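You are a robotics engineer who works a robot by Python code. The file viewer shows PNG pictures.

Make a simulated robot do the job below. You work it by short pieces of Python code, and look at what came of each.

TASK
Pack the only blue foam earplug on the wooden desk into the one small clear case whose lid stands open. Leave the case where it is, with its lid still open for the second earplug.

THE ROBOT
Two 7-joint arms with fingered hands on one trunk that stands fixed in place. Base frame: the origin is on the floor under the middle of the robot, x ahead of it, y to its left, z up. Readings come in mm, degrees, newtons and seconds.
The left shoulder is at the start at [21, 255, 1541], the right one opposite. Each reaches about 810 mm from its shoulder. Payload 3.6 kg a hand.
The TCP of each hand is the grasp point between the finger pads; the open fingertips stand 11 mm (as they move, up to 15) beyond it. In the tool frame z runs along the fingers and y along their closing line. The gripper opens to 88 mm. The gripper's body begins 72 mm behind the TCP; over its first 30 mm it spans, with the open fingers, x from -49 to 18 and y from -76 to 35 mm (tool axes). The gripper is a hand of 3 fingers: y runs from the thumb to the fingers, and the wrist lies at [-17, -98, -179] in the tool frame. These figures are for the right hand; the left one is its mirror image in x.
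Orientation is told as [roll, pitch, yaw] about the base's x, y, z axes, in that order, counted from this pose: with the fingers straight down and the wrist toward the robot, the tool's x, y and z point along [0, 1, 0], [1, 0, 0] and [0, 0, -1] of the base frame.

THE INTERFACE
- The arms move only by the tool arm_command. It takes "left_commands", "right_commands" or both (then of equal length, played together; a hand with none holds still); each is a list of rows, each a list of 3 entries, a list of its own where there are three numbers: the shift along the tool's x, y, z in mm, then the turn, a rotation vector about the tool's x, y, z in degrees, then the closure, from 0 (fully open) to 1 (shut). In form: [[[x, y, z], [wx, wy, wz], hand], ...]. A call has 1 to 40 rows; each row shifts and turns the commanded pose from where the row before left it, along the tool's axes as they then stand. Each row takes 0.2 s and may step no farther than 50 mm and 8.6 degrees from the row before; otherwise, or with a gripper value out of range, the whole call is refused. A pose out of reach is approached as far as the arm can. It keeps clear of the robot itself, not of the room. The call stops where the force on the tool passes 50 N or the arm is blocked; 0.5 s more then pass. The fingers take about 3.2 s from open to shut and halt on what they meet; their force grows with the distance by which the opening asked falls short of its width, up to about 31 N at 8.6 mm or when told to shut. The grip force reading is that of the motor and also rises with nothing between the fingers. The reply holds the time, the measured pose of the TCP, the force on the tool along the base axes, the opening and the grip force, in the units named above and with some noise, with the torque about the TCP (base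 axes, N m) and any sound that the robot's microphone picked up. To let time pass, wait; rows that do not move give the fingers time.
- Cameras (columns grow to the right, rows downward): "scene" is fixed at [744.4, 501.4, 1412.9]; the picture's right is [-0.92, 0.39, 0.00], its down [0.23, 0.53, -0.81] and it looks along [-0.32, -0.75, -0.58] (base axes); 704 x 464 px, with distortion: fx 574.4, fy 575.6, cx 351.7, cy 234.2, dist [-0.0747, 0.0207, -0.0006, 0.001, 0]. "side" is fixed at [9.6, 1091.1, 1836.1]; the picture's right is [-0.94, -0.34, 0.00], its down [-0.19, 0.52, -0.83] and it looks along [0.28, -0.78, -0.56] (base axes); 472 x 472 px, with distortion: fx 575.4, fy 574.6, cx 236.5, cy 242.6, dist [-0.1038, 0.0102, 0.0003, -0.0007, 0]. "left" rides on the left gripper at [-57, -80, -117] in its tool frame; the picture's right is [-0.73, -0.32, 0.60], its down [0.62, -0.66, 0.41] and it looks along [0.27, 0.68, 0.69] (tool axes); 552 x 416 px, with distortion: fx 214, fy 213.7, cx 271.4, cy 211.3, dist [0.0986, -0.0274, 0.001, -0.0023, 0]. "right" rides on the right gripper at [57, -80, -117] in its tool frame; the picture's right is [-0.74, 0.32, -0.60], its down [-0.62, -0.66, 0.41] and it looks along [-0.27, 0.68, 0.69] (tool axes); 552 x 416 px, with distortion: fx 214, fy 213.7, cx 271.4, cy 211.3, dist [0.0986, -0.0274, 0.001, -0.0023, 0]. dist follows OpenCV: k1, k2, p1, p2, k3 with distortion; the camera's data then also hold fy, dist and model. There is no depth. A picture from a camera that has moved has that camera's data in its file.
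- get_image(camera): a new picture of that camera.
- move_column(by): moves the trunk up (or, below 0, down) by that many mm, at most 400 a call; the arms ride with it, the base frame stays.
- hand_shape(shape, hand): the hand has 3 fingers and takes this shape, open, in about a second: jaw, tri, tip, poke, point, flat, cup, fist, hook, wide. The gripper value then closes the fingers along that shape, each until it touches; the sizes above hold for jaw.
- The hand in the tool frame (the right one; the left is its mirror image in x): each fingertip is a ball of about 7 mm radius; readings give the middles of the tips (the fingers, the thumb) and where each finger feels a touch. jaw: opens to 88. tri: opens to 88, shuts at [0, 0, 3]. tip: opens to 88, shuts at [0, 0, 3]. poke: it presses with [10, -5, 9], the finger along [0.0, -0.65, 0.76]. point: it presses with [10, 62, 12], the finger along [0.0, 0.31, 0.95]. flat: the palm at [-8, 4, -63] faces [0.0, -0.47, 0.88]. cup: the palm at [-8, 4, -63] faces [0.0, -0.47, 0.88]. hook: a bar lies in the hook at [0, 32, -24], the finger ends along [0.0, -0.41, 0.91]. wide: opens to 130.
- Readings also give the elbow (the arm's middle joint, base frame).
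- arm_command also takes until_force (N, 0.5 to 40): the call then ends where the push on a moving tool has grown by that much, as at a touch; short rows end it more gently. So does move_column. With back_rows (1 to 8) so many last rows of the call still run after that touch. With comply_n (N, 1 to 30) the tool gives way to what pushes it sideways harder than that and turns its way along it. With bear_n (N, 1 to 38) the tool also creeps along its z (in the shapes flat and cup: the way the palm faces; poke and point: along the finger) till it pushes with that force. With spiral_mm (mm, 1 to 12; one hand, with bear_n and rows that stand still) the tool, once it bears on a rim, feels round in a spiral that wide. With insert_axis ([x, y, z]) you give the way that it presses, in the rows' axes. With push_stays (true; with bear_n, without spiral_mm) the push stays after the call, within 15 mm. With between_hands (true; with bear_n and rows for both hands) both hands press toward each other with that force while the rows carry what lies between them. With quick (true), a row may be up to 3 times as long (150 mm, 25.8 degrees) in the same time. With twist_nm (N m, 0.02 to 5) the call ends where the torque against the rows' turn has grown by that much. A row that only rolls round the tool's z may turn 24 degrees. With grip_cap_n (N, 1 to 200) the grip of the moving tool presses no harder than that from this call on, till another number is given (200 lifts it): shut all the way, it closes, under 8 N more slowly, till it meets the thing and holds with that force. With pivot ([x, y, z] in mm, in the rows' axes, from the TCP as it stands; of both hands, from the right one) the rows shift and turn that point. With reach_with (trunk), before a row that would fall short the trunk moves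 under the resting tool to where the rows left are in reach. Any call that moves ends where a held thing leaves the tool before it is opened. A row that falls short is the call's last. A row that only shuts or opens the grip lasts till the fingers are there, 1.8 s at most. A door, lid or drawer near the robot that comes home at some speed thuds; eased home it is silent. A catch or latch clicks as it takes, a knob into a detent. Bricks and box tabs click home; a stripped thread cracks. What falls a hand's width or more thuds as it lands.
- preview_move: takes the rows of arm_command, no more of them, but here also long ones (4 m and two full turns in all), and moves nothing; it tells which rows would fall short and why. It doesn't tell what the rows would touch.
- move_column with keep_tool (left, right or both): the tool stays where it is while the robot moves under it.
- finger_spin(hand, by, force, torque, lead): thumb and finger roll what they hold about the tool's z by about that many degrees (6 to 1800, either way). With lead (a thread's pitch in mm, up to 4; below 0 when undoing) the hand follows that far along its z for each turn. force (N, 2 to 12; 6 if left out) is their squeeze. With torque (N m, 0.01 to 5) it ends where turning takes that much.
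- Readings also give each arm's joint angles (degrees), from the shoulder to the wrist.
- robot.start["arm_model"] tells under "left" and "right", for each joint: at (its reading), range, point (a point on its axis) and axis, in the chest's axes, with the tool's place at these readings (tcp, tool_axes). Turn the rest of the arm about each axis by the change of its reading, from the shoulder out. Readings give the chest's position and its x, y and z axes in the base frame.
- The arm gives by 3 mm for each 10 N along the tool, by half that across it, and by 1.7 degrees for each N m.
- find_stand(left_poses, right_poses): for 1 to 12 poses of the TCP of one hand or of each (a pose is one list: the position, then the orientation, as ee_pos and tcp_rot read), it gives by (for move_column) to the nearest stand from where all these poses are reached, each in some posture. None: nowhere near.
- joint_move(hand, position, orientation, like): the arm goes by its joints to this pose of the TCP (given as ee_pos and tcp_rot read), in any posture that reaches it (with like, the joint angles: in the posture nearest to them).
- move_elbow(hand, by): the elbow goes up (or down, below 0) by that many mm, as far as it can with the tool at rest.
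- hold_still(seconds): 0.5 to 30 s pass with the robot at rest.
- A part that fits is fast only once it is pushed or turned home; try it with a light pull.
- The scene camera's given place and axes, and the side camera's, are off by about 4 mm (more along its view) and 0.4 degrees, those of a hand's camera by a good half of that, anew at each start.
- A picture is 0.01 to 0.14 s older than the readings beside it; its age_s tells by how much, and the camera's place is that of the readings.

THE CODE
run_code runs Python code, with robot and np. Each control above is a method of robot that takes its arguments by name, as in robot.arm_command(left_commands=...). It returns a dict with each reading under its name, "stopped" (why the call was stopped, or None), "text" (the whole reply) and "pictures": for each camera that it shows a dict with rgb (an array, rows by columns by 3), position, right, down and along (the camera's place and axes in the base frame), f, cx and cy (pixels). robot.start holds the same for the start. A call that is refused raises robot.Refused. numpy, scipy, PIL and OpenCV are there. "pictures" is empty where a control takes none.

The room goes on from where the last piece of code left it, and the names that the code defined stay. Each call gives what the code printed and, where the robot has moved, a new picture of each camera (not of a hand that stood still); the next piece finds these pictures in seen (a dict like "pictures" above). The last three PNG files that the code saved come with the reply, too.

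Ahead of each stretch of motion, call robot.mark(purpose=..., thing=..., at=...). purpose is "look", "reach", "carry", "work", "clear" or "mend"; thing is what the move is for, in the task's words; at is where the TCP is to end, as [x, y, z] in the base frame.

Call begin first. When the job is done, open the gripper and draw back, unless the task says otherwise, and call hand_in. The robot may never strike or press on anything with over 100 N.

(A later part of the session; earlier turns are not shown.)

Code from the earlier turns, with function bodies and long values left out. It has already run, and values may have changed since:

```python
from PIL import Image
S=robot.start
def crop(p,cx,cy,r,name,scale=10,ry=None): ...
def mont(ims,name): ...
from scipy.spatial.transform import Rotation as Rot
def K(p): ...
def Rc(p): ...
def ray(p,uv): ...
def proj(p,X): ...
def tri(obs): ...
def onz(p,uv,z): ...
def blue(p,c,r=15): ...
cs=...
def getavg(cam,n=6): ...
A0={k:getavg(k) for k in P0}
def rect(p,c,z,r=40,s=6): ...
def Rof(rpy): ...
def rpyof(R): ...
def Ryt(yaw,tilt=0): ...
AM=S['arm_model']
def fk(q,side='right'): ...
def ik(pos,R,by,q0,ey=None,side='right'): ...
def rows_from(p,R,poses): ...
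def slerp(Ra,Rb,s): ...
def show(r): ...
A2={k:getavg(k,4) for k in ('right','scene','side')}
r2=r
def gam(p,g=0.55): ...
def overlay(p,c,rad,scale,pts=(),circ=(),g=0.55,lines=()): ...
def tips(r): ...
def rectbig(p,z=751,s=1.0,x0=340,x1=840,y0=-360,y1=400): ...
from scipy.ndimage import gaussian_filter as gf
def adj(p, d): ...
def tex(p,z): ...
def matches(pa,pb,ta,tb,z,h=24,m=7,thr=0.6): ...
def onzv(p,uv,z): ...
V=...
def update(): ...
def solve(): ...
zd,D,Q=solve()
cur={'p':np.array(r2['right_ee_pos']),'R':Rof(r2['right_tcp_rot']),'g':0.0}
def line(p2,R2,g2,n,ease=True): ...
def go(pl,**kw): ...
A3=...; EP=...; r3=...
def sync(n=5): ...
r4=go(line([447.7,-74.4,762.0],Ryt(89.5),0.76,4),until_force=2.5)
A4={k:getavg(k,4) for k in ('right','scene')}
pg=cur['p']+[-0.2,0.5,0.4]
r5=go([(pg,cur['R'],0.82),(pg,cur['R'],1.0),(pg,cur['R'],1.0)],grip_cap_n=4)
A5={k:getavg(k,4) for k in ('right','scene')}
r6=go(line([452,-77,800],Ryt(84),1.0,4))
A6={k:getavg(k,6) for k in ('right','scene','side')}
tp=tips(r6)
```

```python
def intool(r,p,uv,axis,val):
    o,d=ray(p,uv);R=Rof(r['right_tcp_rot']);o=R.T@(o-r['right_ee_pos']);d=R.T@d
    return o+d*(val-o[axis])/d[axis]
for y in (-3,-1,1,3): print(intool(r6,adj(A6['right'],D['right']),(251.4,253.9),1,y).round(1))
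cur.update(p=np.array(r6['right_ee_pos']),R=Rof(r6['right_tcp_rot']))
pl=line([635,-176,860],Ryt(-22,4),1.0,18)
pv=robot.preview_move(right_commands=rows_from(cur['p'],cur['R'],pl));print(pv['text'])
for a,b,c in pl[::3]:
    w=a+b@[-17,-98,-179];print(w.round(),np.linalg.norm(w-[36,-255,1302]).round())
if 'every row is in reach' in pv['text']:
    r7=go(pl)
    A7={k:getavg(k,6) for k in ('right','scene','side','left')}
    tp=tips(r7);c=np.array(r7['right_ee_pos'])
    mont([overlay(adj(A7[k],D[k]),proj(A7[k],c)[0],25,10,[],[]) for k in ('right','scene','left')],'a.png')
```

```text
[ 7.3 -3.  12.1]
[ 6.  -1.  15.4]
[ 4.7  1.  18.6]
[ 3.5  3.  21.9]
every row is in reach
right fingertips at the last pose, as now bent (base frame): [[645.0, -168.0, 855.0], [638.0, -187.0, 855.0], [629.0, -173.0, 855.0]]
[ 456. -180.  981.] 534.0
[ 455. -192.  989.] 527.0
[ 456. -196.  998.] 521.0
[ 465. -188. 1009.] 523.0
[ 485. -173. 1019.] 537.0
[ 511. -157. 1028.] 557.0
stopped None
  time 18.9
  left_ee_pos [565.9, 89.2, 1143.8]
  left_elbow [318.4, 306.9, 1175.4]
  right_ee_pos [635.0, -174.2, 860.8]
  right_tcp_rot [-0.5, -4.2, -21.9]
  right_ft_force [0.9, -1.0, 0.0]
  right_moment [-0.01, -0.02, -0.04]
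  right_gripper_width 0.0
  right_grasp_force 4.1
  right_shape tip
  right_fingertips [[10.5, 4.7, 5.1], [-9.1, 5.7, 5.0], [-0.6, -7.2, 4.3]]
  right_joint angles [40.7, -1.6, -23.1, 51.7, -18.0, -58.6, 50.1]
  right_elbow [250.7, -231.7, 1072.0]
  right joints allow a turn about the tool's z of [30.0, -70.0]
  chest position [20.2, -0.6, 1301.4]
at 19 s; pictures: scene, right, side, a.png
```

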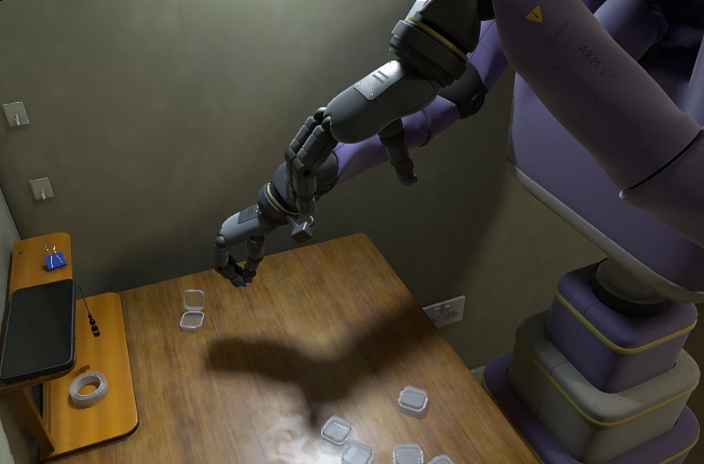

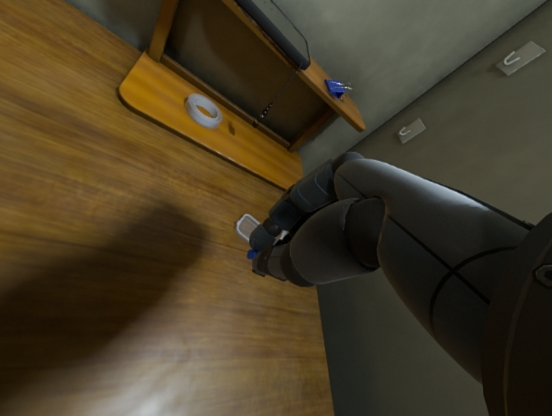

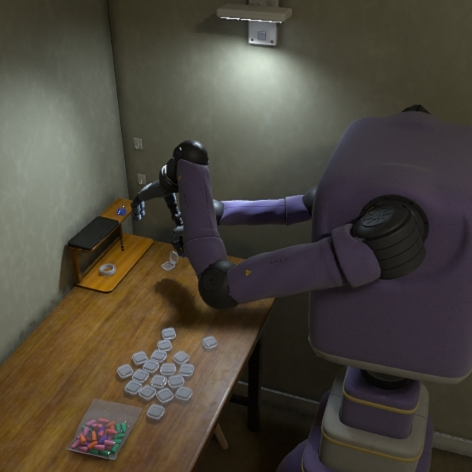

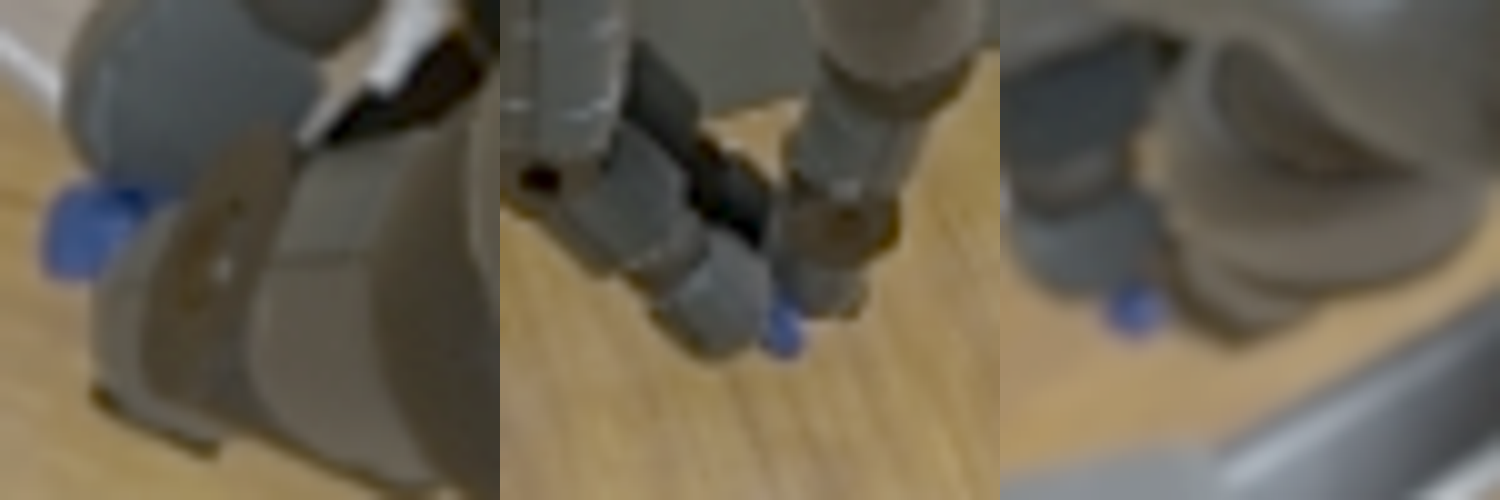

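```python
def px(k,x,y):
    u=proj(A7[k],c)[0];return (int(u[0])-25+x/10-.5,int(u[1])-25+y/10-.5)
X,res=tri([(adj(A7['right'],D['right']),px('right',78,232)),(adj(A7['scene'],D['scene']),px('scene',283,337)),(adj(A7['left'],D['left']),px('left',135,313))])
R7=Rof(r7['right_tcp_rot']);print('base end in tool',R7.T@(X-c),res)
r8=robot.move_column(by=-270,keep_tool='both');show(r8);print(r8['left_joint angles'],r8['left_tcp_rot'])
cur.update(p=np.array(r8['right_ee_pos']),R=Rof(r8['right_tcp_rot']))
for tilt in (0,4,8,12):
    pl=line([720,-221,800],Ryt(-22,tilt),1.0,6)+[(np.array([720,-221,770]),Ryt(-22,tilt),1.0)]
    print(tilt,robot.preview_move(right_commands=rows_from(cur['p'],cur['R'],pl))['text'])
A8={k:getavg(k,6) for k in ('right','scene','side','left')}
c8=np.array(r8['right_ee_pos'])
mont([overlay(adj(A8[k],D[k]),proj(A8[k],c8+[0,0,-6])[0],20,14,[],[],g=.7) for k in ('right','scene','left')],'a.png')
```

```text
base end in tool [ 9.92155776 -2.81582279  9.93085514] [array([-0.1,  1.1]), array([0.2, 0. ]), array([-0.7, -0.5])]
stopped None
  time 23.6
  left_ee_pos [564.1, 89.1, 1143.8]
  left_elbow [405.3, 315.1, 1136.0]
  right_ee_pos [635.2, -173.9, 861.2]
  right_tcp_rot [0.0, -4.1, -21.9]
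  right_ft_force [-0.2, 0.1, 0.2]
  right_moment [0.0, 0.02, -0.01]
  right_gripper_width 0.0
  right_grasp_force 4.1
  right_shape tip
  right_fingertips [[10.5, 4.7, 5.1], [-9.1, 5.7, 5.0], [-0.6, -7.2, 4.3]]
  right_joint angles [58.3, -0.5, -19.2, 103.0, -13.3, -111.6, 31.5]
  right_elbow [349.7, -244.2, 820.7]
  chest position [101.7, 0.2, 1031.4]
[122.2, 16.0, -55.1, 86.1, 66.8, -116.1, 58.8] [0.0, 0.1, 0.0]
0 every row is in reach
right fingertips at the last pose, as now bent (base frame): [[729.0, -214.0, 764.0], [721.0, -233.0, 764.0], [714.0, -219.0, 765.0]]
4 every row is in reach
right fingertips at the last pose, as now bent (base frame): [[729.0, -214.0, 765.0], [722.0, -233.0, 765.0], [714.0, -219.0, 765.0]]
8 every row is in reach
right fingertips at the last pose, as now bent (base frame): [[729.0, -215.0, 765.0], [722.0, -233.0, 765.0], [715.0, -219.0, 764.0]]
12 every row is in reach
right fingertips at the last pose, as now bent (base frame): [[730.0, -215.0, 765.0], [722.0, -233.0, 765.0], [715.0, -219.0, 764.0]]
at 24 s; pictures: scene, side, a.png
```

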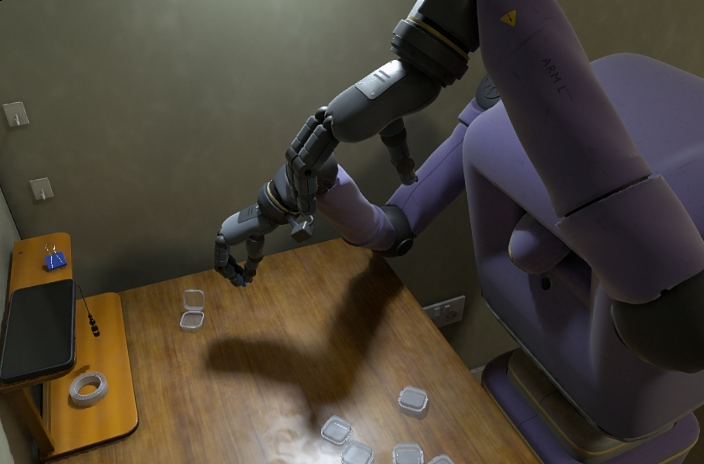

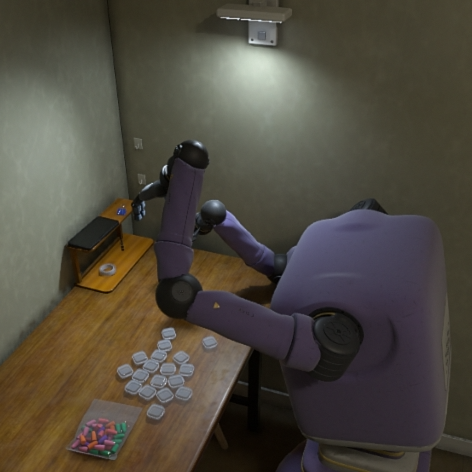

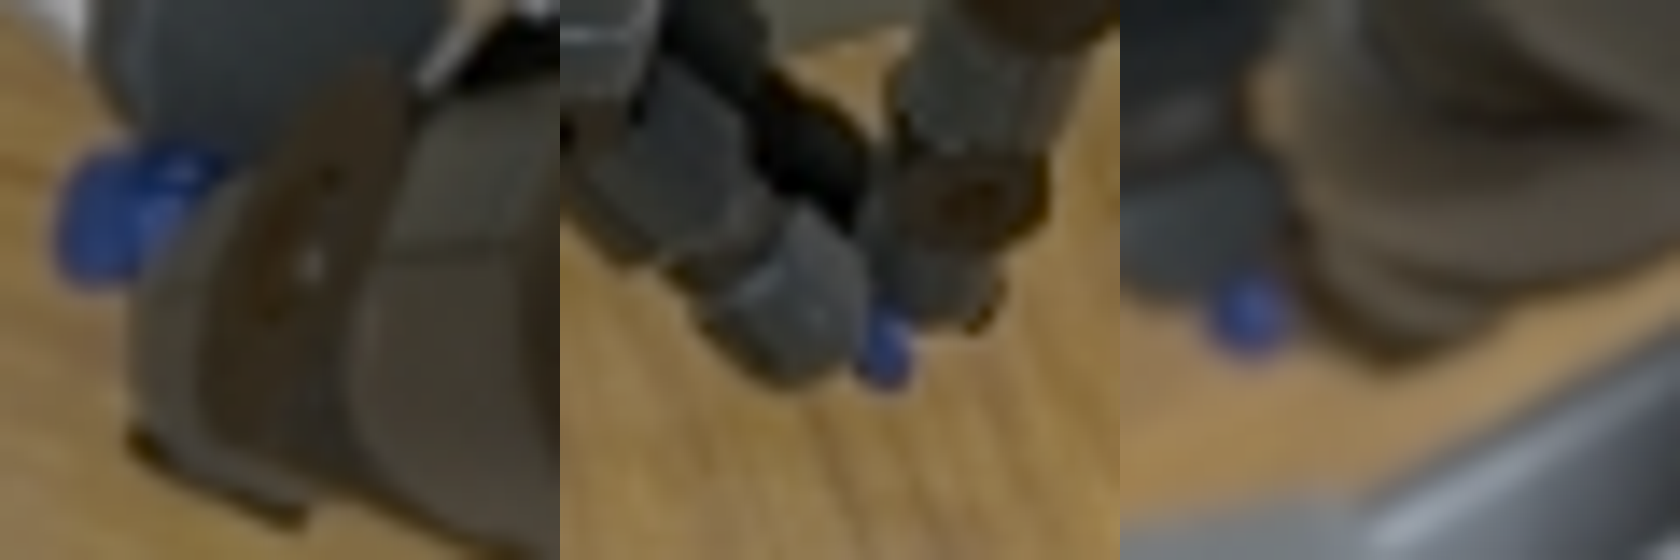

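```python
V['r8']=('right',A8['right']);V['r6']=('right',A6['right']);update();zd,D,Q=solve()
print(tri([(Q['scene'],cs['scene']),(Q['side'],cs['side']),(Q['r0'],cs['right']),(Q['l0'],cs['left'])]))
def rim(cx,cy,z,yaw,a,b,rc,n=12):
    pts=[]
    for k,(sx,sy) in enumerate([(1,1),(-1,1),(-1,-1),(1,-1)]):
        for t in np.linspace(0,np.pi/2,n)+k*np.pi/2: pts.append([sx*(a-rc)+rc*np.cos(t),sy*(b-rc)+rc*np.sin(t),0])
    pts=np.array(pts+pts[:1]);s=np.r_[0,np.cumsum(np.linalg.norm(np.diff(pts,axis=0),axis=1))]
    t=np.linspace(0,s[-1],121);pts=np.stack([np.interp(t,s,pts[:,i]) for i in range(3)],1)
    return Rot.from_euler('z',yaw,degrees=True).apply(pts)+[cx,cy,z]
from scipy.ndimage import map_coordinates as mc
from scipy.optimize import minimize
G={k:gf(Q[k]['rgb'].astype(float).mean(-1),.3) for k in ('scene','l0','r0','r8')}
def sc(x):
    P=rim(*x);t=0
    for k in G:
        uv=proj(Q[k],P);x0,y0=(proj(Q[k],[720,-221,758])[0]-30).astype(int)
        v=mc(G[k][y0:y0+60,x0:x0+60],[uv[:,1]-y0,uv[:,0]-x0],order=3)
        if k=='r8': v=v[:58]
        t+=v.mean()
    return -t
s=minimize(sc,[720,-221.2,758.3,-22,17,17,7],method='Powell');print(s.x.round(2));CX=s.x
mont([overlay(Q[k],proj(Q[k],CX[:3])[0],24,10,[CX[:3]],[],g=1,lines=[rim(*CX)]) for k in ('scene','l0','r8')],'a.png')
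mont([rect(Q[k],(720,-221),758.3,30,8) for k in ('scene','l0','r8')],'b.png')
Cc=np.array(r8['chest position']);CAx=np.array(r8['chest axes']).T
sh=CAx@np.array(AM['right']['point'][1])+Cc;print(sh)
def lowel(p,R):
    w=p+R@[-17,-98,-179];d=np.linalg.norm(w-sh);u=(w-sh)/d;a=(313.3**2-289.4**2+d*d)/(2*d);h=np.sqrt(313.3**2-a*a)
    n=np.array([0,0,-1.]);n-=u*(n@u);n/=np.linalg.norm(n);return (sh+a*u+h*n).round()
print(lowel(cur['p'],cur['R']))
for a,b,_ in line([722,-220,772],Ryt(-22,0),1.0,5): print(a.round(),lowel(a,b))
```

```text
scene r8 32 [4.1 2.5] [0.5 1. ] 0.95
scene r6 16 [1.3 3.1] [1.8 1.1] 0.93
side r8 33 [ 5.1 -1.8] [0.9 1.2] 0.89
side r6 9 [4.2 0.1] [1.7 1.2] 0.86
l0 r8 21 [-5.2  1.1] [0.4 0.5] 0.88
l0 r6 24 [-1.6  2.4] [1.6 0.4] 0.94
r0 r8 33 [-0.1 -1.1] [0.2 0.7] 0.91
r0 r6 25 [4.  1.1] [1.5 0.5] 0.95
r1 r8 8 [-2.8 -2.9] [0.2 0.2] 0.95
r1 r6 33 [ 0.  -0.1] [1.5 1.7] 0.95
r2 r6 32 [1.  0.2] [0.9 1.1] 0.96
r8 r6 5 [5.9 1.5] [0.6 0.2] 0.94
desk z 751.0661814244911 1.1487481567891615 rms 0.28972206511622184
scene [-1.53 -1.7  -2.4   0.18  0.03  0.23] [1.03 1.05 0.94 0.05 0.07 0.06]
side [-0.31 -0.98 -7.7  -0.01  0.02 -0.22] [1.51 1.35 1.43 0.05 0.06 0.05]
left [ 0.48  3.36 -3.8   0.11 -0.07 -0.08] [0.94 0.86 0.92 0.08 0.09 0.07]
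right [-0.2   0.28  0.77  0.17  0.19 -0.22] [0.67 0.5  0.75 0.04 0.04 0.04]
(array([ 720.15566744, -221.75140707,  758.85462942]), [array([ 0.2, -0. ]), array([ 0. , -0.1]), array([0.2, 0.1]), array([-0.4,  0.2])])
[ 720.25 -221.95  758.97  -25.53   16.73   17.5     9.71]
[ 118.26364 -253.69991 1027.94847]
[ 341. -196.  815.]
[ 648. -181.  848.] [ 342. -202.  815.]
[ 668. -191.  828.] [ 345. -210.  817.]
[ 689. -203.  806.] [ 350. -217.  821.]
[ 709. -213.  786.] [ 357. -223.  827.]
[ 722. -220.  772.] [ 362. -227.  833.]
at 24 s; pictures: a.png, b.png
```

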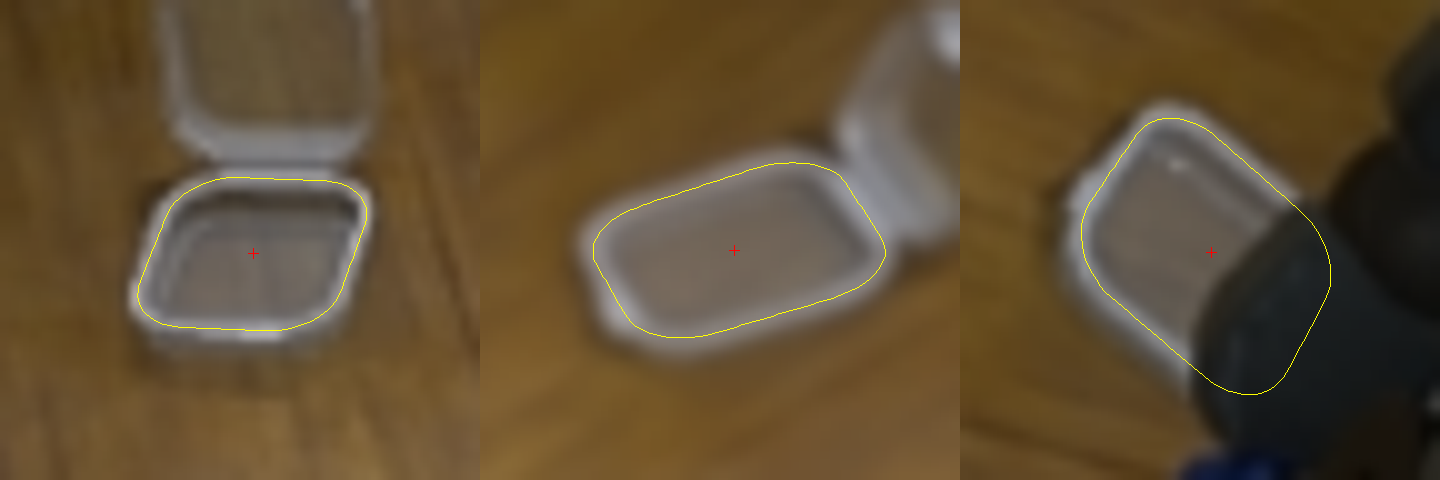

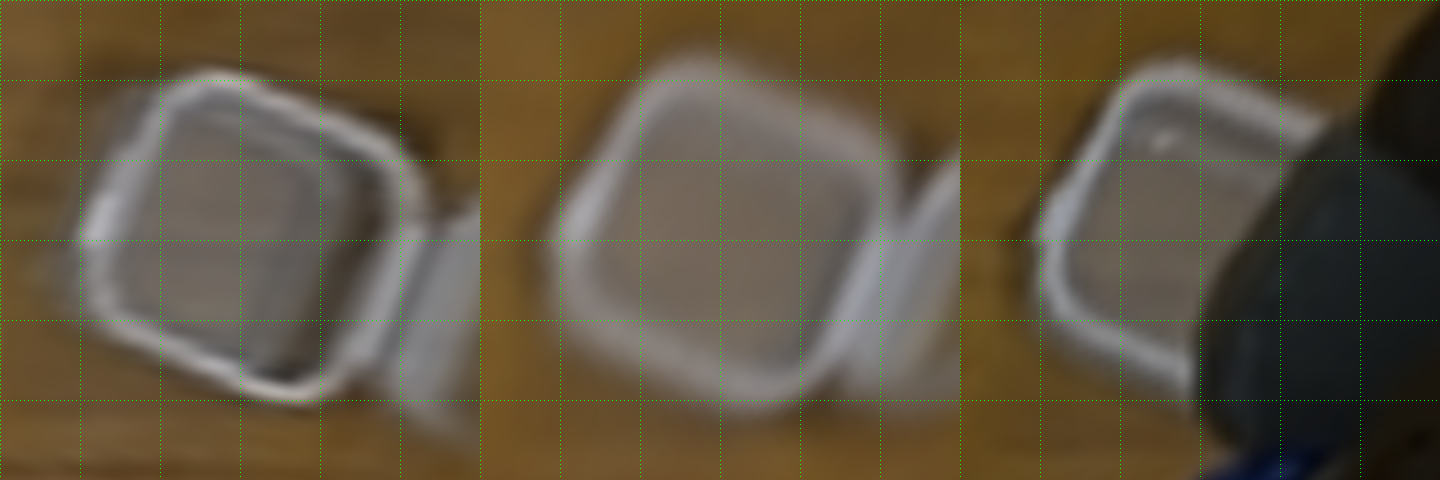

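```python
Rp=Ryt(-25.5,0);CC=np.array([720.2,-221.7,758.5])
tgt=CC+Rp@[2.2,1.6,0];tgt[2]=783
p0=cur['p'].copy();p1=np.array([tgt[0]+1,tgt[1]+3,845]);pl=[]
for t in np.linspace(0,1,12)[1:]:
    s=0.4*t+0.6*(3*t*t-2*t**3)
    pl.append(((1-s)**2*p0+2*s*(1-s)*p1+s*s*tgt,slerp(cur['R'],Rp,s),1.0))
robot.mark(purpose='carry',thing='blue foam earplug',at=[float(tgt[0]),float(tgt[1]),772])
r9=go(pl);print(tgt)
A9={k:getavg(k,6) for k in ('right','scene','left')}
def view(A,r,name='a.png',g=.7):
    R=Rof(r['right_tcp_rot']);c=np.array(r['right_ee_pos'])
    mont([overlay(adj(A[k],D[k]),proj(A[k],CC+[0,0,12])[0],rad,sc_,[CC,c+R@[9.9,-2.8,9.9]],[],g=g,lines=[rim(*CX)]) for k,rad,sc_ in (('right',48,6),('scene',32,9),('left',32,9))],name)
view(A9,r9)
```

```text
stopped None
  time 26.3
  left_ee_pos [564.5, 89.0, 1143.6]
  left_elbow [405.3, 315.1, 1136.0]
  right_ee_pos [724.2, -220.3, 781.7]
  right_tcp_rot [-0.3, 0.0, -25.5]
  right_ft_force [-0.3, 0.3, 0.4]
  right_moment [-0.01, -0.01, -0.02]
  right_gripper_width 0.0
  right_grasp_force 4.2
  right_shape tip
  right_fingertips [[10.5, 4.7, 5.1], [-9.1, 5.7, 5.0], [-0.6, -7.2, 4.3]]
  right_joint angles [66.3, 9.8, -27.0, 74.3, 2.2, -91.9, 43.7]
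  right_elbow [375.5, -292.4, 856.5]
  right joints allow a turn about the tool's z of [60.0, -100.0]
  chest position [103.9, 0.3, 1029.9]
[ 722.59126087 -220.40313013  783.        ]
at 26 s; pictures: scene, right, side, a.png
```

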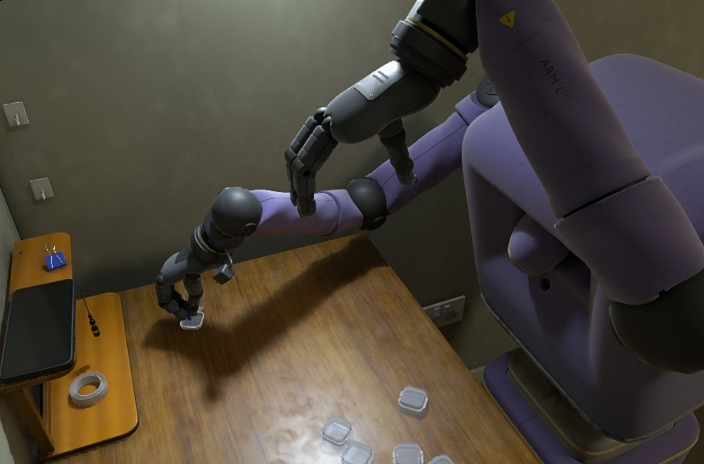

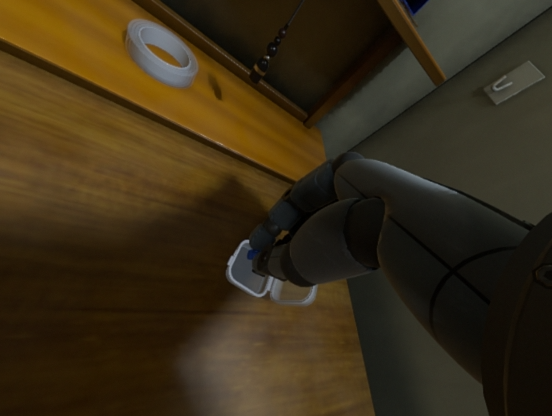

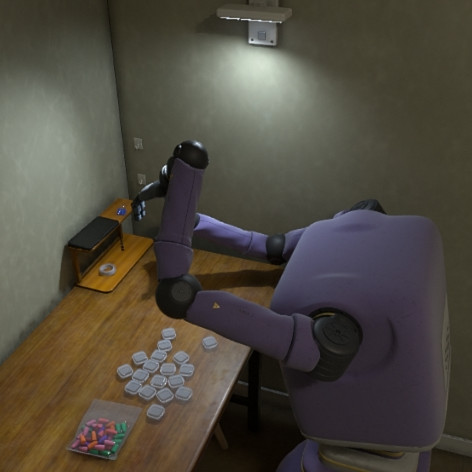

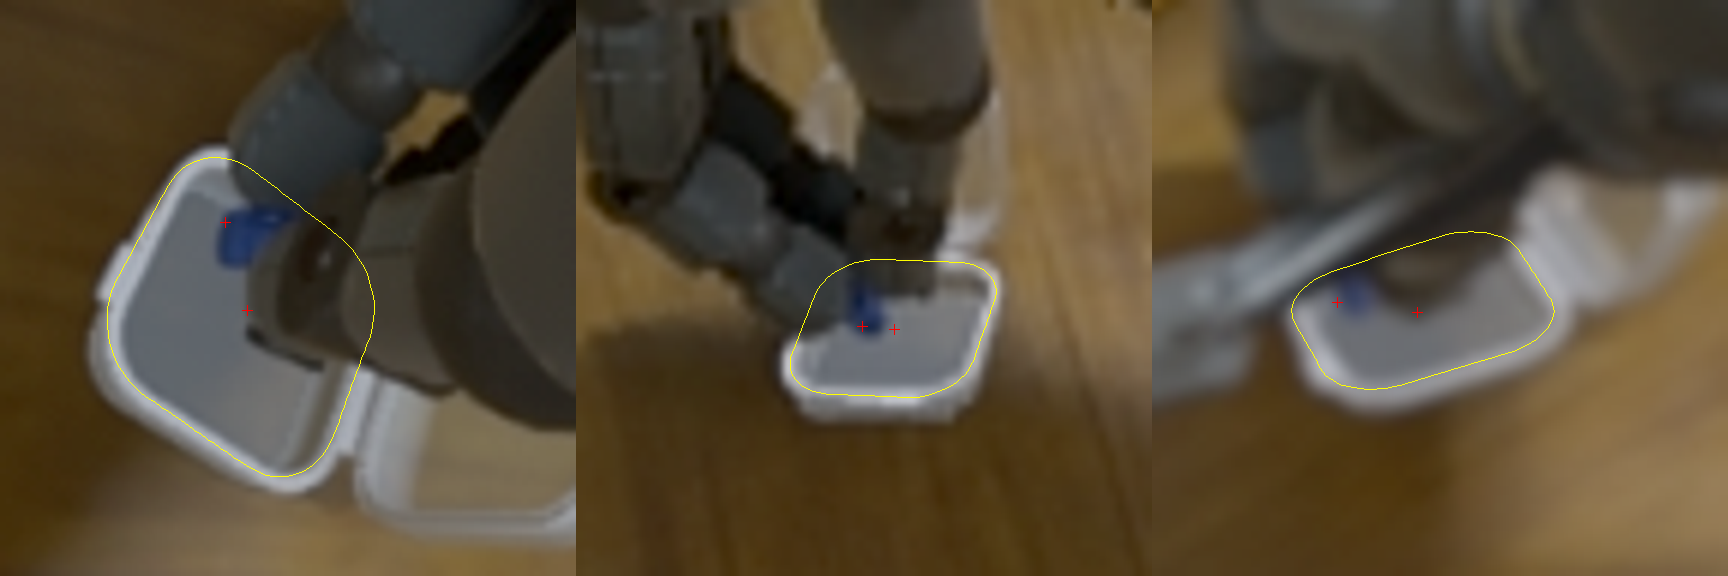

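```python
def mount(r,p):
    R=Rof(r['right_tcp_rot']);return R.T@(p['position']-np.array(r['right_ee_pos'])),R.T@Rc(p).T
ms=[mount(a,b['right']) for a,b in ((S,A0),(r2,A2),(r3,A3),(r4,A4),(r5,A5),(r6,A6),(r7,A7),(r8,A8),(r9,A9))]
for t,Rm in ms: print(t.round(2),np.degrees(Rot.from_matrix(Rm@ms[0][1].T).as_rotvec()).round(2))
mt=np.median([m[0] for m in ms],0);mR=Rot.from_matrix([m[1] for m in ms]).mean().as_matrix()
def tcp_from(p):
    R=Rc(p).T@mR.T;return p['position']-R@mt,R
for i in range(5):
    p=getavg('right',3);a,b=tcp_from(p);print(a.round(2),rpyof(b).round(2))
A9={k:getavg(k,6) for k in ('right','scene','left')}
a,b=tcp_from(A9['right']);rr={'right_ee_pos':a,'right_tcp_rot':rpyof(b)}
view(A9,rr)
rect(gam(adj(A9['right'],D['right'])),CC[:2],758.5,30,10).save('b.png')
```

```text
[  56.94  -81.   -116.2 ] [0. 0. 0.]
[  55.87  -79.1  -116.97] [ 0.03  0.23 -0.06]
[  56.63  -80.23 -116.5 ] [-0.17  0.01  0.01]
[  56.35  -80.39 -117.24] [ 0.    0.08 -0.09]
[  56.3   -78.68 -116.62] [ 0.08  0.02 -0.04]
[  56.61  -81.3  -116.3 ] [ 0.08  0.03 -0.  ]
[  57.83  -79.38 -116.73] [-0.06  0.08 -0.1 ]
[  57.99  -79.48 -117.18] [ 0.06  0.06 -0.22]
[  56.4  -80.7 -117.3] [ 0.09 -0.   -0.01]
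[ 723.4  -220.36  782.21] [ -0.36   0.08 -25.55]
[ 723.4  -220.36  782.21] [ -0.36   0.08 -25.55]
[ 723.4  -220.36  782.21] [ -0.36   0.08 -25.55]
[ 723.4  -220.36  782.21] [ -0.36   0.08 -25.55]
[ 723.4  -220.36  782.21] [ -0.36   0.08 -25.55]
at 26 s; pictures: a.png, b.png
```

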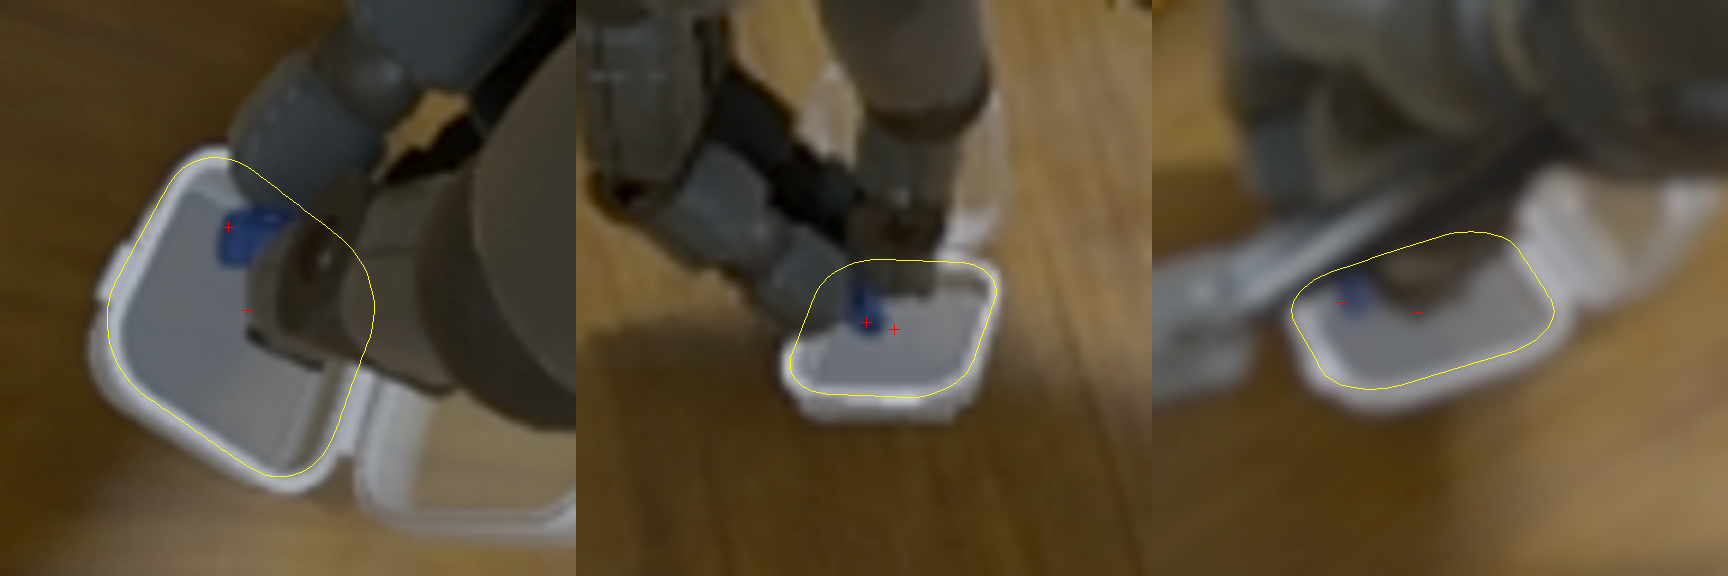

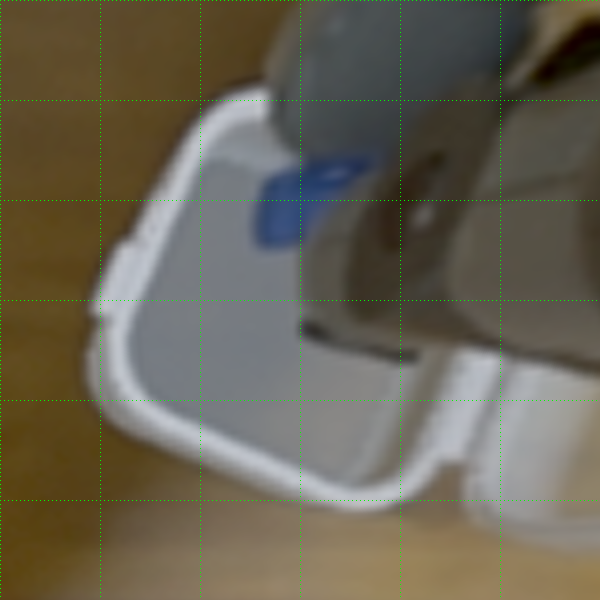

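```python
def vpx(A,k,x,y):
    rad,sc_={'right':(48,6),'scene':(32,9),'left':(32,9)}[k]
    u=proj(A[k],CC+[0,0,12])[0];return (adj(A[k],D[k]),(int(u[0])-rad+x/sc_-.5,int(u[1])-rad+y/sc_-.5))
X,res=tri([vpx(A9,'right',236,238),vpx(A9,'scene',869-576,323),vpx(A9,'left',1355-1152,298)])
print(X,res,'case axes',Rp.T@(X-CC),'tool',b.T@(X-a),'tcp in case axes',Rp.T@(a-CC))
X7,res=tri([(adj(A7['right'],D['right']),px('right',78,232)),(adj(A7['scene'],D['scene']),px('scene',283,337)),(adj(A7['left'],D['left']),px('left',135,313))])
a7,b7=tcp_from(A7['right']);print(b7.T@(X7-a7),res)
a5,b5=tcp_from(A5['right']);print('plug ends in tool at grasp',b5.T@(np.array([436.8,-74.2,756.2])-a5),b5.T@(np.array([461.5,-74.0,755])-a5))
```

```text
[ 724.80554421 -212.84184464  770.02066002] [array([0.1, 0.1]), array([-0.2, -0.1]), array([-0. ,  0.2])] case axes [  9.97797856   0.34336225 -11.52066002] tool [ 7.46728686 -1.96266681 12.14602275] tcp in case axes [  2.58532405   2.31665242 -23.71053647]
[ 8.1239688  -3.54993037  9.70352363] [array([-0.1,  0.9]), array([0.2, 0.1]), array([-0.5, -0.5])]
plug ends in tool at grasp [10.49096571 -1.57277758  6.93786965] [-14.20503961  -1.02407114   8.11100322]
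at 26 s; pictures: none, as the robot has not moved
```

```python
cur.update(p=a.copy(),R=b.copy())
r10=go(line(a+b@[1.1,-0.5,0]+[0,0,-9.3],b,1.0,4),until_force=2.5)
A10={k:getavg(k,6) for k in ('right','scene','left')}
a10,b10=tcp_from(A10['right']);print(a10,Rp.T@(a10-CC))
view(A10,{'right_ee_pos':a10,'right_tcp_rot':rpyof(b10)})
```

```text
stopped None
  time 27.6
  left_ee_pos [564.5, 89.0, 1143.5]
  left_elbow [402.9, 317.4, 1133.2]
  right_ee_pos [723.0, -220.6, 771.8]
  right_tcp_rot [-0.4, 0.0, -25.6]
  right_ft_force [-0.6, 0.8, 0.1]
  right_moment [-0.01, 0.02, 0.01]
  right_gripper_width 0.0
  right_grasp_force 4.1
  right_shape tip
  right_fingertips [[10.5, 4.7, 5.1], [-9.1, 5.7, 5.0], [-0.6, -7.2, 4.3]]
  right_joint angles [65.5, 9.7, -27.2, 73.8, 1.8, -90.6, 44.1]
  right_elbow [371.2, -291.1, 850.7]
  right joints allow a turn about the tool's z of [60.0, -90.0]
  chest position [103.9, 0.3, 1029.9]
[ 723.88529306 -219.01165936  773.30507009] [  4.01301626   2.16893081 -14.80507009]
at 28 s; pictures: scene, right, side, a.png
```

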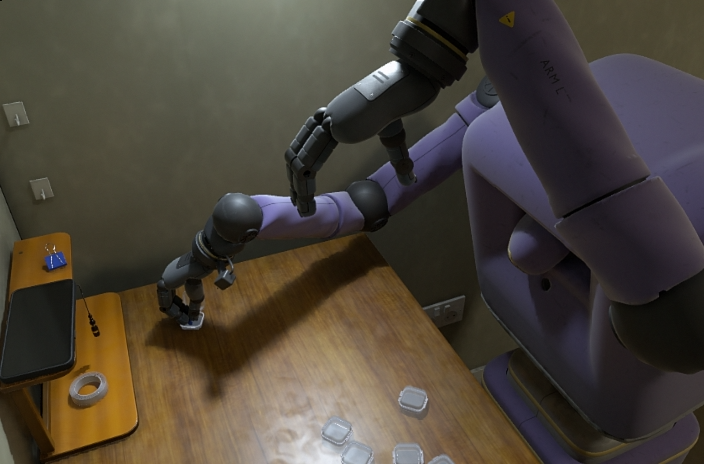

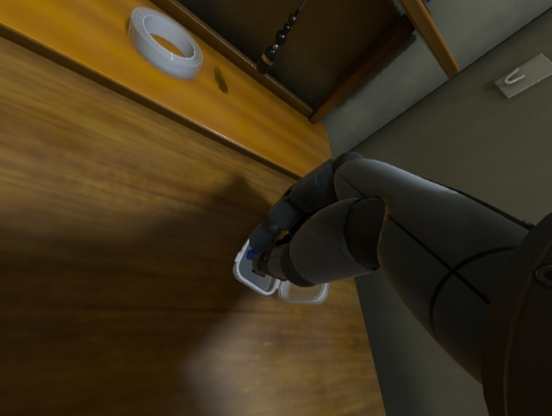

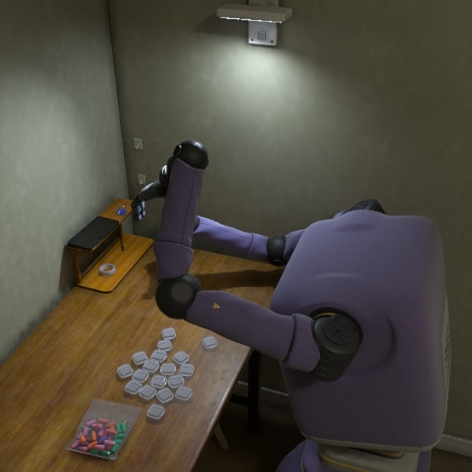

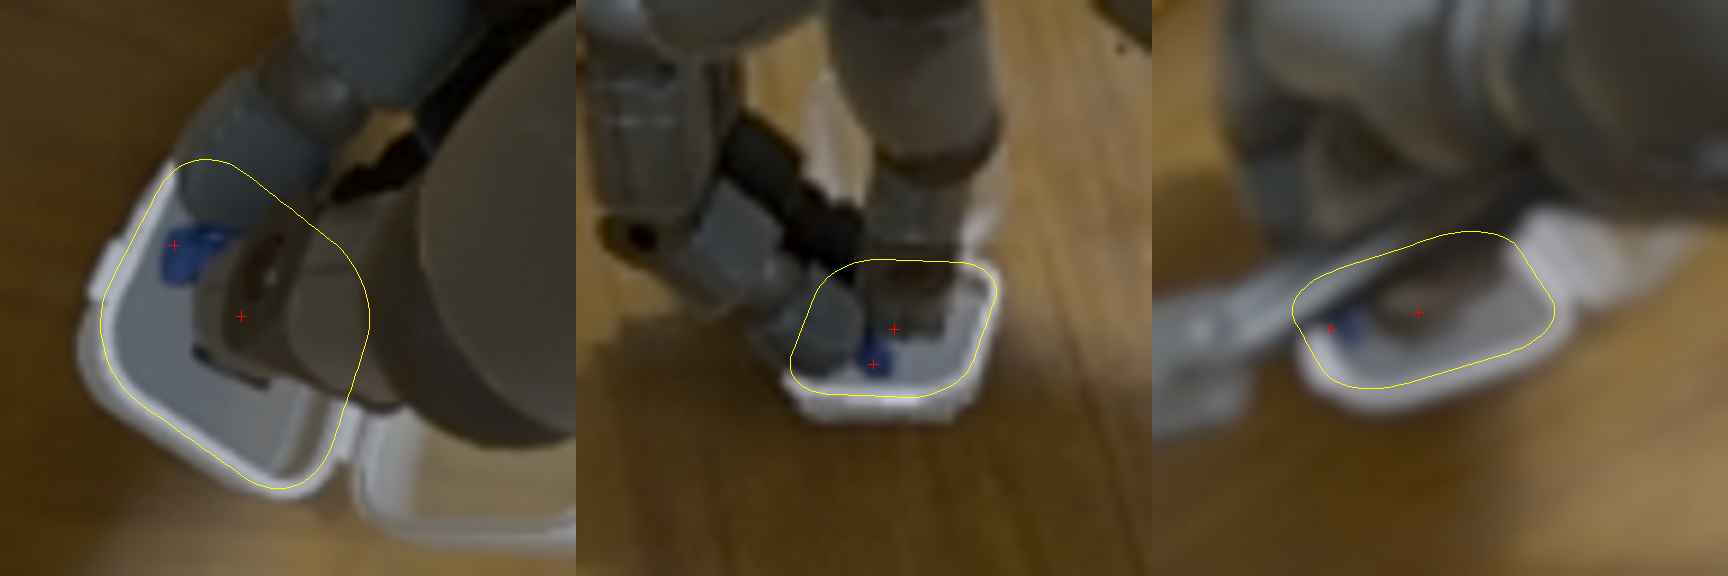

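```python
robot.mark(purpose='clear',thing='blue foam earplug',at=[700,-170,890])
r11=go([(cur['p'],cur['R'],g) for g in (0.94,0.88,0.82,0.77)])
print([l for l in r11['text'].split('\n') if not l.startswith(('left','right','chest','trunk'))])
A11={k:getavg(k,6) for k in ('right','scene','left')}
a11,b11=tcp_from(A11['right'])
view(A11,{'right_ee_pos':a11,'right_tcp_rot':rpyof(b11)})
```

```text
stopped None
  time 29.4
  left_ee_pos [564.5, 89.0, 1143.4]
  left_elbow [402.9, 317.4, 1133.2]
  right_ee_pos [723.1, -220.5, 772.0]
  right_tcp_rot [-0.3, 0.0, -25.6]
  right_ft_force [-0.5, 0.7, 1.0]
  right_mean force [0.09, -0.05, -0.04]
  right_moment [-0.02, -0.05, -0.02]
  right_gripper_width 19.3
  right_grasp_force 0.1
  right_shape tip
  right_fingertips [[10.2, 16.7, 2.7], [-9.5, 17.2, 3.3], [-0.9, -17.8, 1.4]]
  right_joint angles [65.5, 9.7, -27.2, 73.8, 1.8, -90.6, 44.1]
  right_elbow [371.2, -291.1, 850.7]
  right joints allow a turn about the tool's z of [60.0, -90.0]
  chest position [103.9, 0.3, 1029.9]
['time: 29.4']
at 29 s; pictures: scene, right, side, a.png
```

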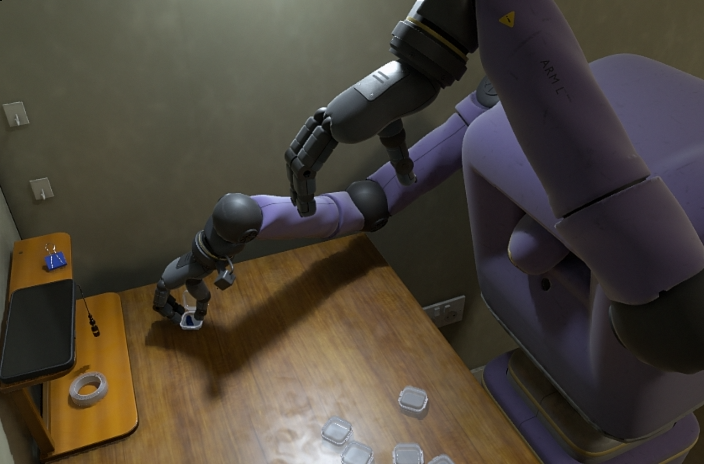

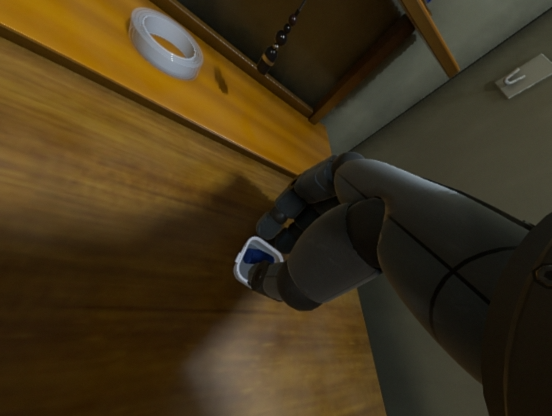

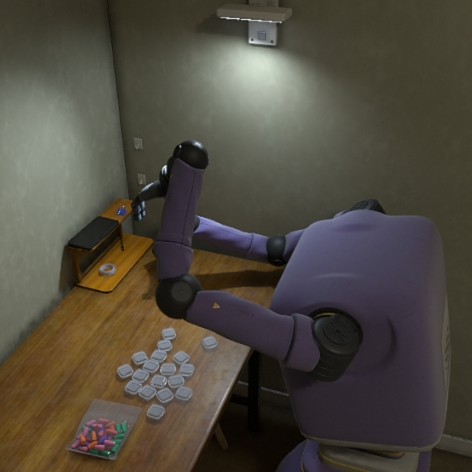

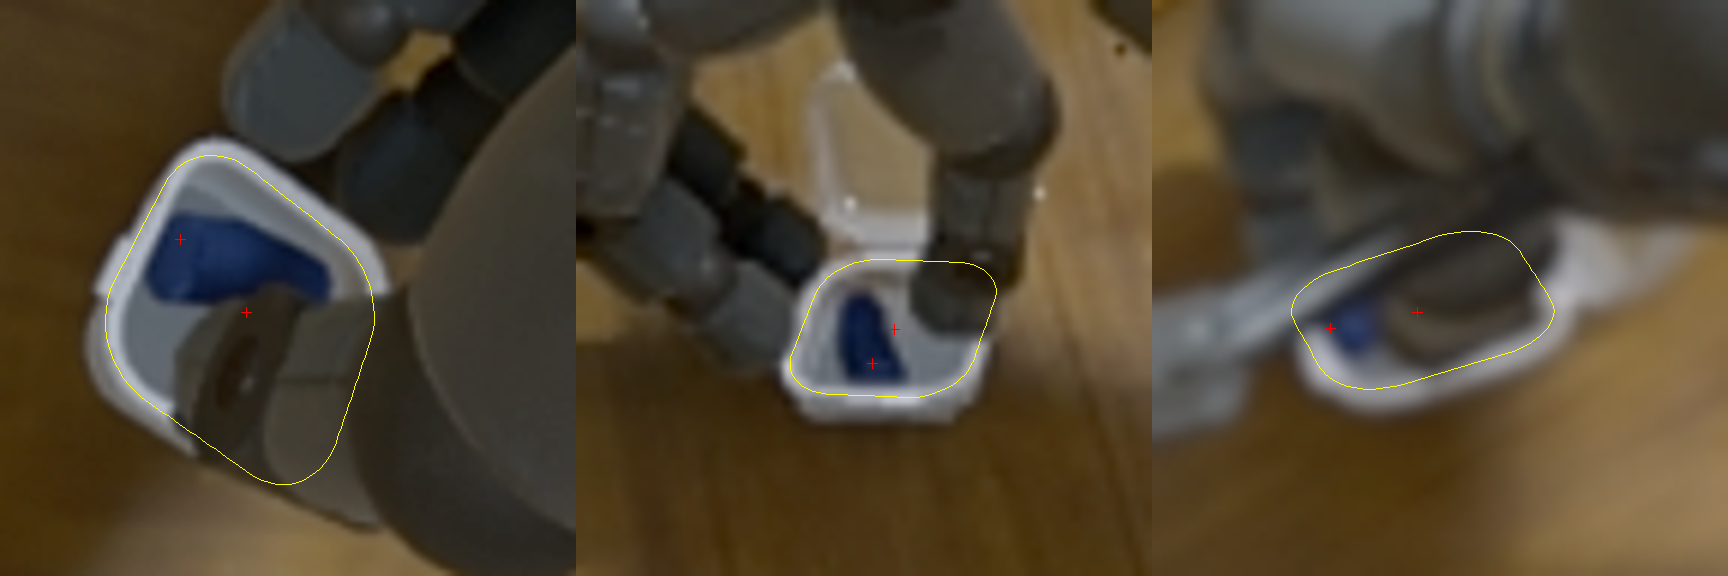

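```python
p0=cur['p'].copy();p1=p0+[2,6,65];p2=np.array([700,-170,880.]);pl=[]
robot.mark(purpose='clear',thing='blue foam earplug',at=p2.tolist())
for i,t in enumerate(np.linspace(0,1,12)[1:]):
    s=0.5*t+0.5*(3*t*t-2*t**3)
    pl.append(((1-s)**2*p0+2*s*(1-s)*p1+s*s*p2,slerp(cur['R'],Ryt(-22,4),s),max(0,0.77-0.09*max(0,i-1))))
print([lowel(a_,b_)[2] for a_,b_,_ in pl])
pv=robot.preview_move(right_commands=rows_from(cur['p'],cur['R'],pl));print(pv['text'])
if 'every row is in reach' in pv['text']:
    r12=go(pl)
    A12={k:getavg(k,6) for k in ('right','scene','left','side')}
    mont([overlay(adj(A12[k],D[k]),proj(A12[k],CC+[0,0,12])[0],rad,sc_,[],[],g=.8,lines=[rim(*CX)]) for k,rad,sc_ in (('right',32,9),('scene',32,9),('left',32,9))],'a.png')
    mont([Image.fromarray(A0['scene']['rgb']),Image.fromarray(A12['scene']['rgb'])],'b.png')
    mont([Image.fromarray(A0['left']['rgb']),Image.fromarray(A12['left']['rgb'])],'c.png')
```

```text
[np.float64(839.0), np.float64(842.0), np.float64(845.0), np.float64(848.0), np.float64(851.0), np.float64(854.0), np.float64(857.0), np.float64(859.0), np.float64(861.0), np.float64(862.0), np.float64(863.0)]
every row is in reach
right fingertips at the last pose, as now bent (base frame): [[720.0, -168.0, 878.0], [712.0, -187.0, 878.0], [683.0, -165.0, 877.0]]
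stopped None
  time 32.0
  left_ee_pos [564.5, 89.1, 1143.5]
  left_elbow [406.3, 316.8, 1135.9]
  right_ee_pos [699.1, -171.0, 879.9]
  right_tcp_rot [0.1, -3.8, -22.1]
  right_ft_force [0.4, 0.3, 0.9]
  right_moment [0.03, -0.01, -0.01]
  right_gripper_width 88.0
  right_grasp_force 0.0
  right_shape tip
  right_fingertips [[9.7, 51.2, 3.9], [-9.2, 51.0, 4.0], [-0.4, -52.2, 1.0]]
  right_joint angles [76.8, 12.5, -38.1, 84.8, 11.8, -104.0, 50.6]
  right_elbow [404.1, -303.6, 899.9]
  right joints allow a turn about the tool's z of [30.0, -120.0]
  chest position [102.8, 0.0, 1028.6]
at 32 s; pictures: scene, right, side, a.png, b.png, c.png
```

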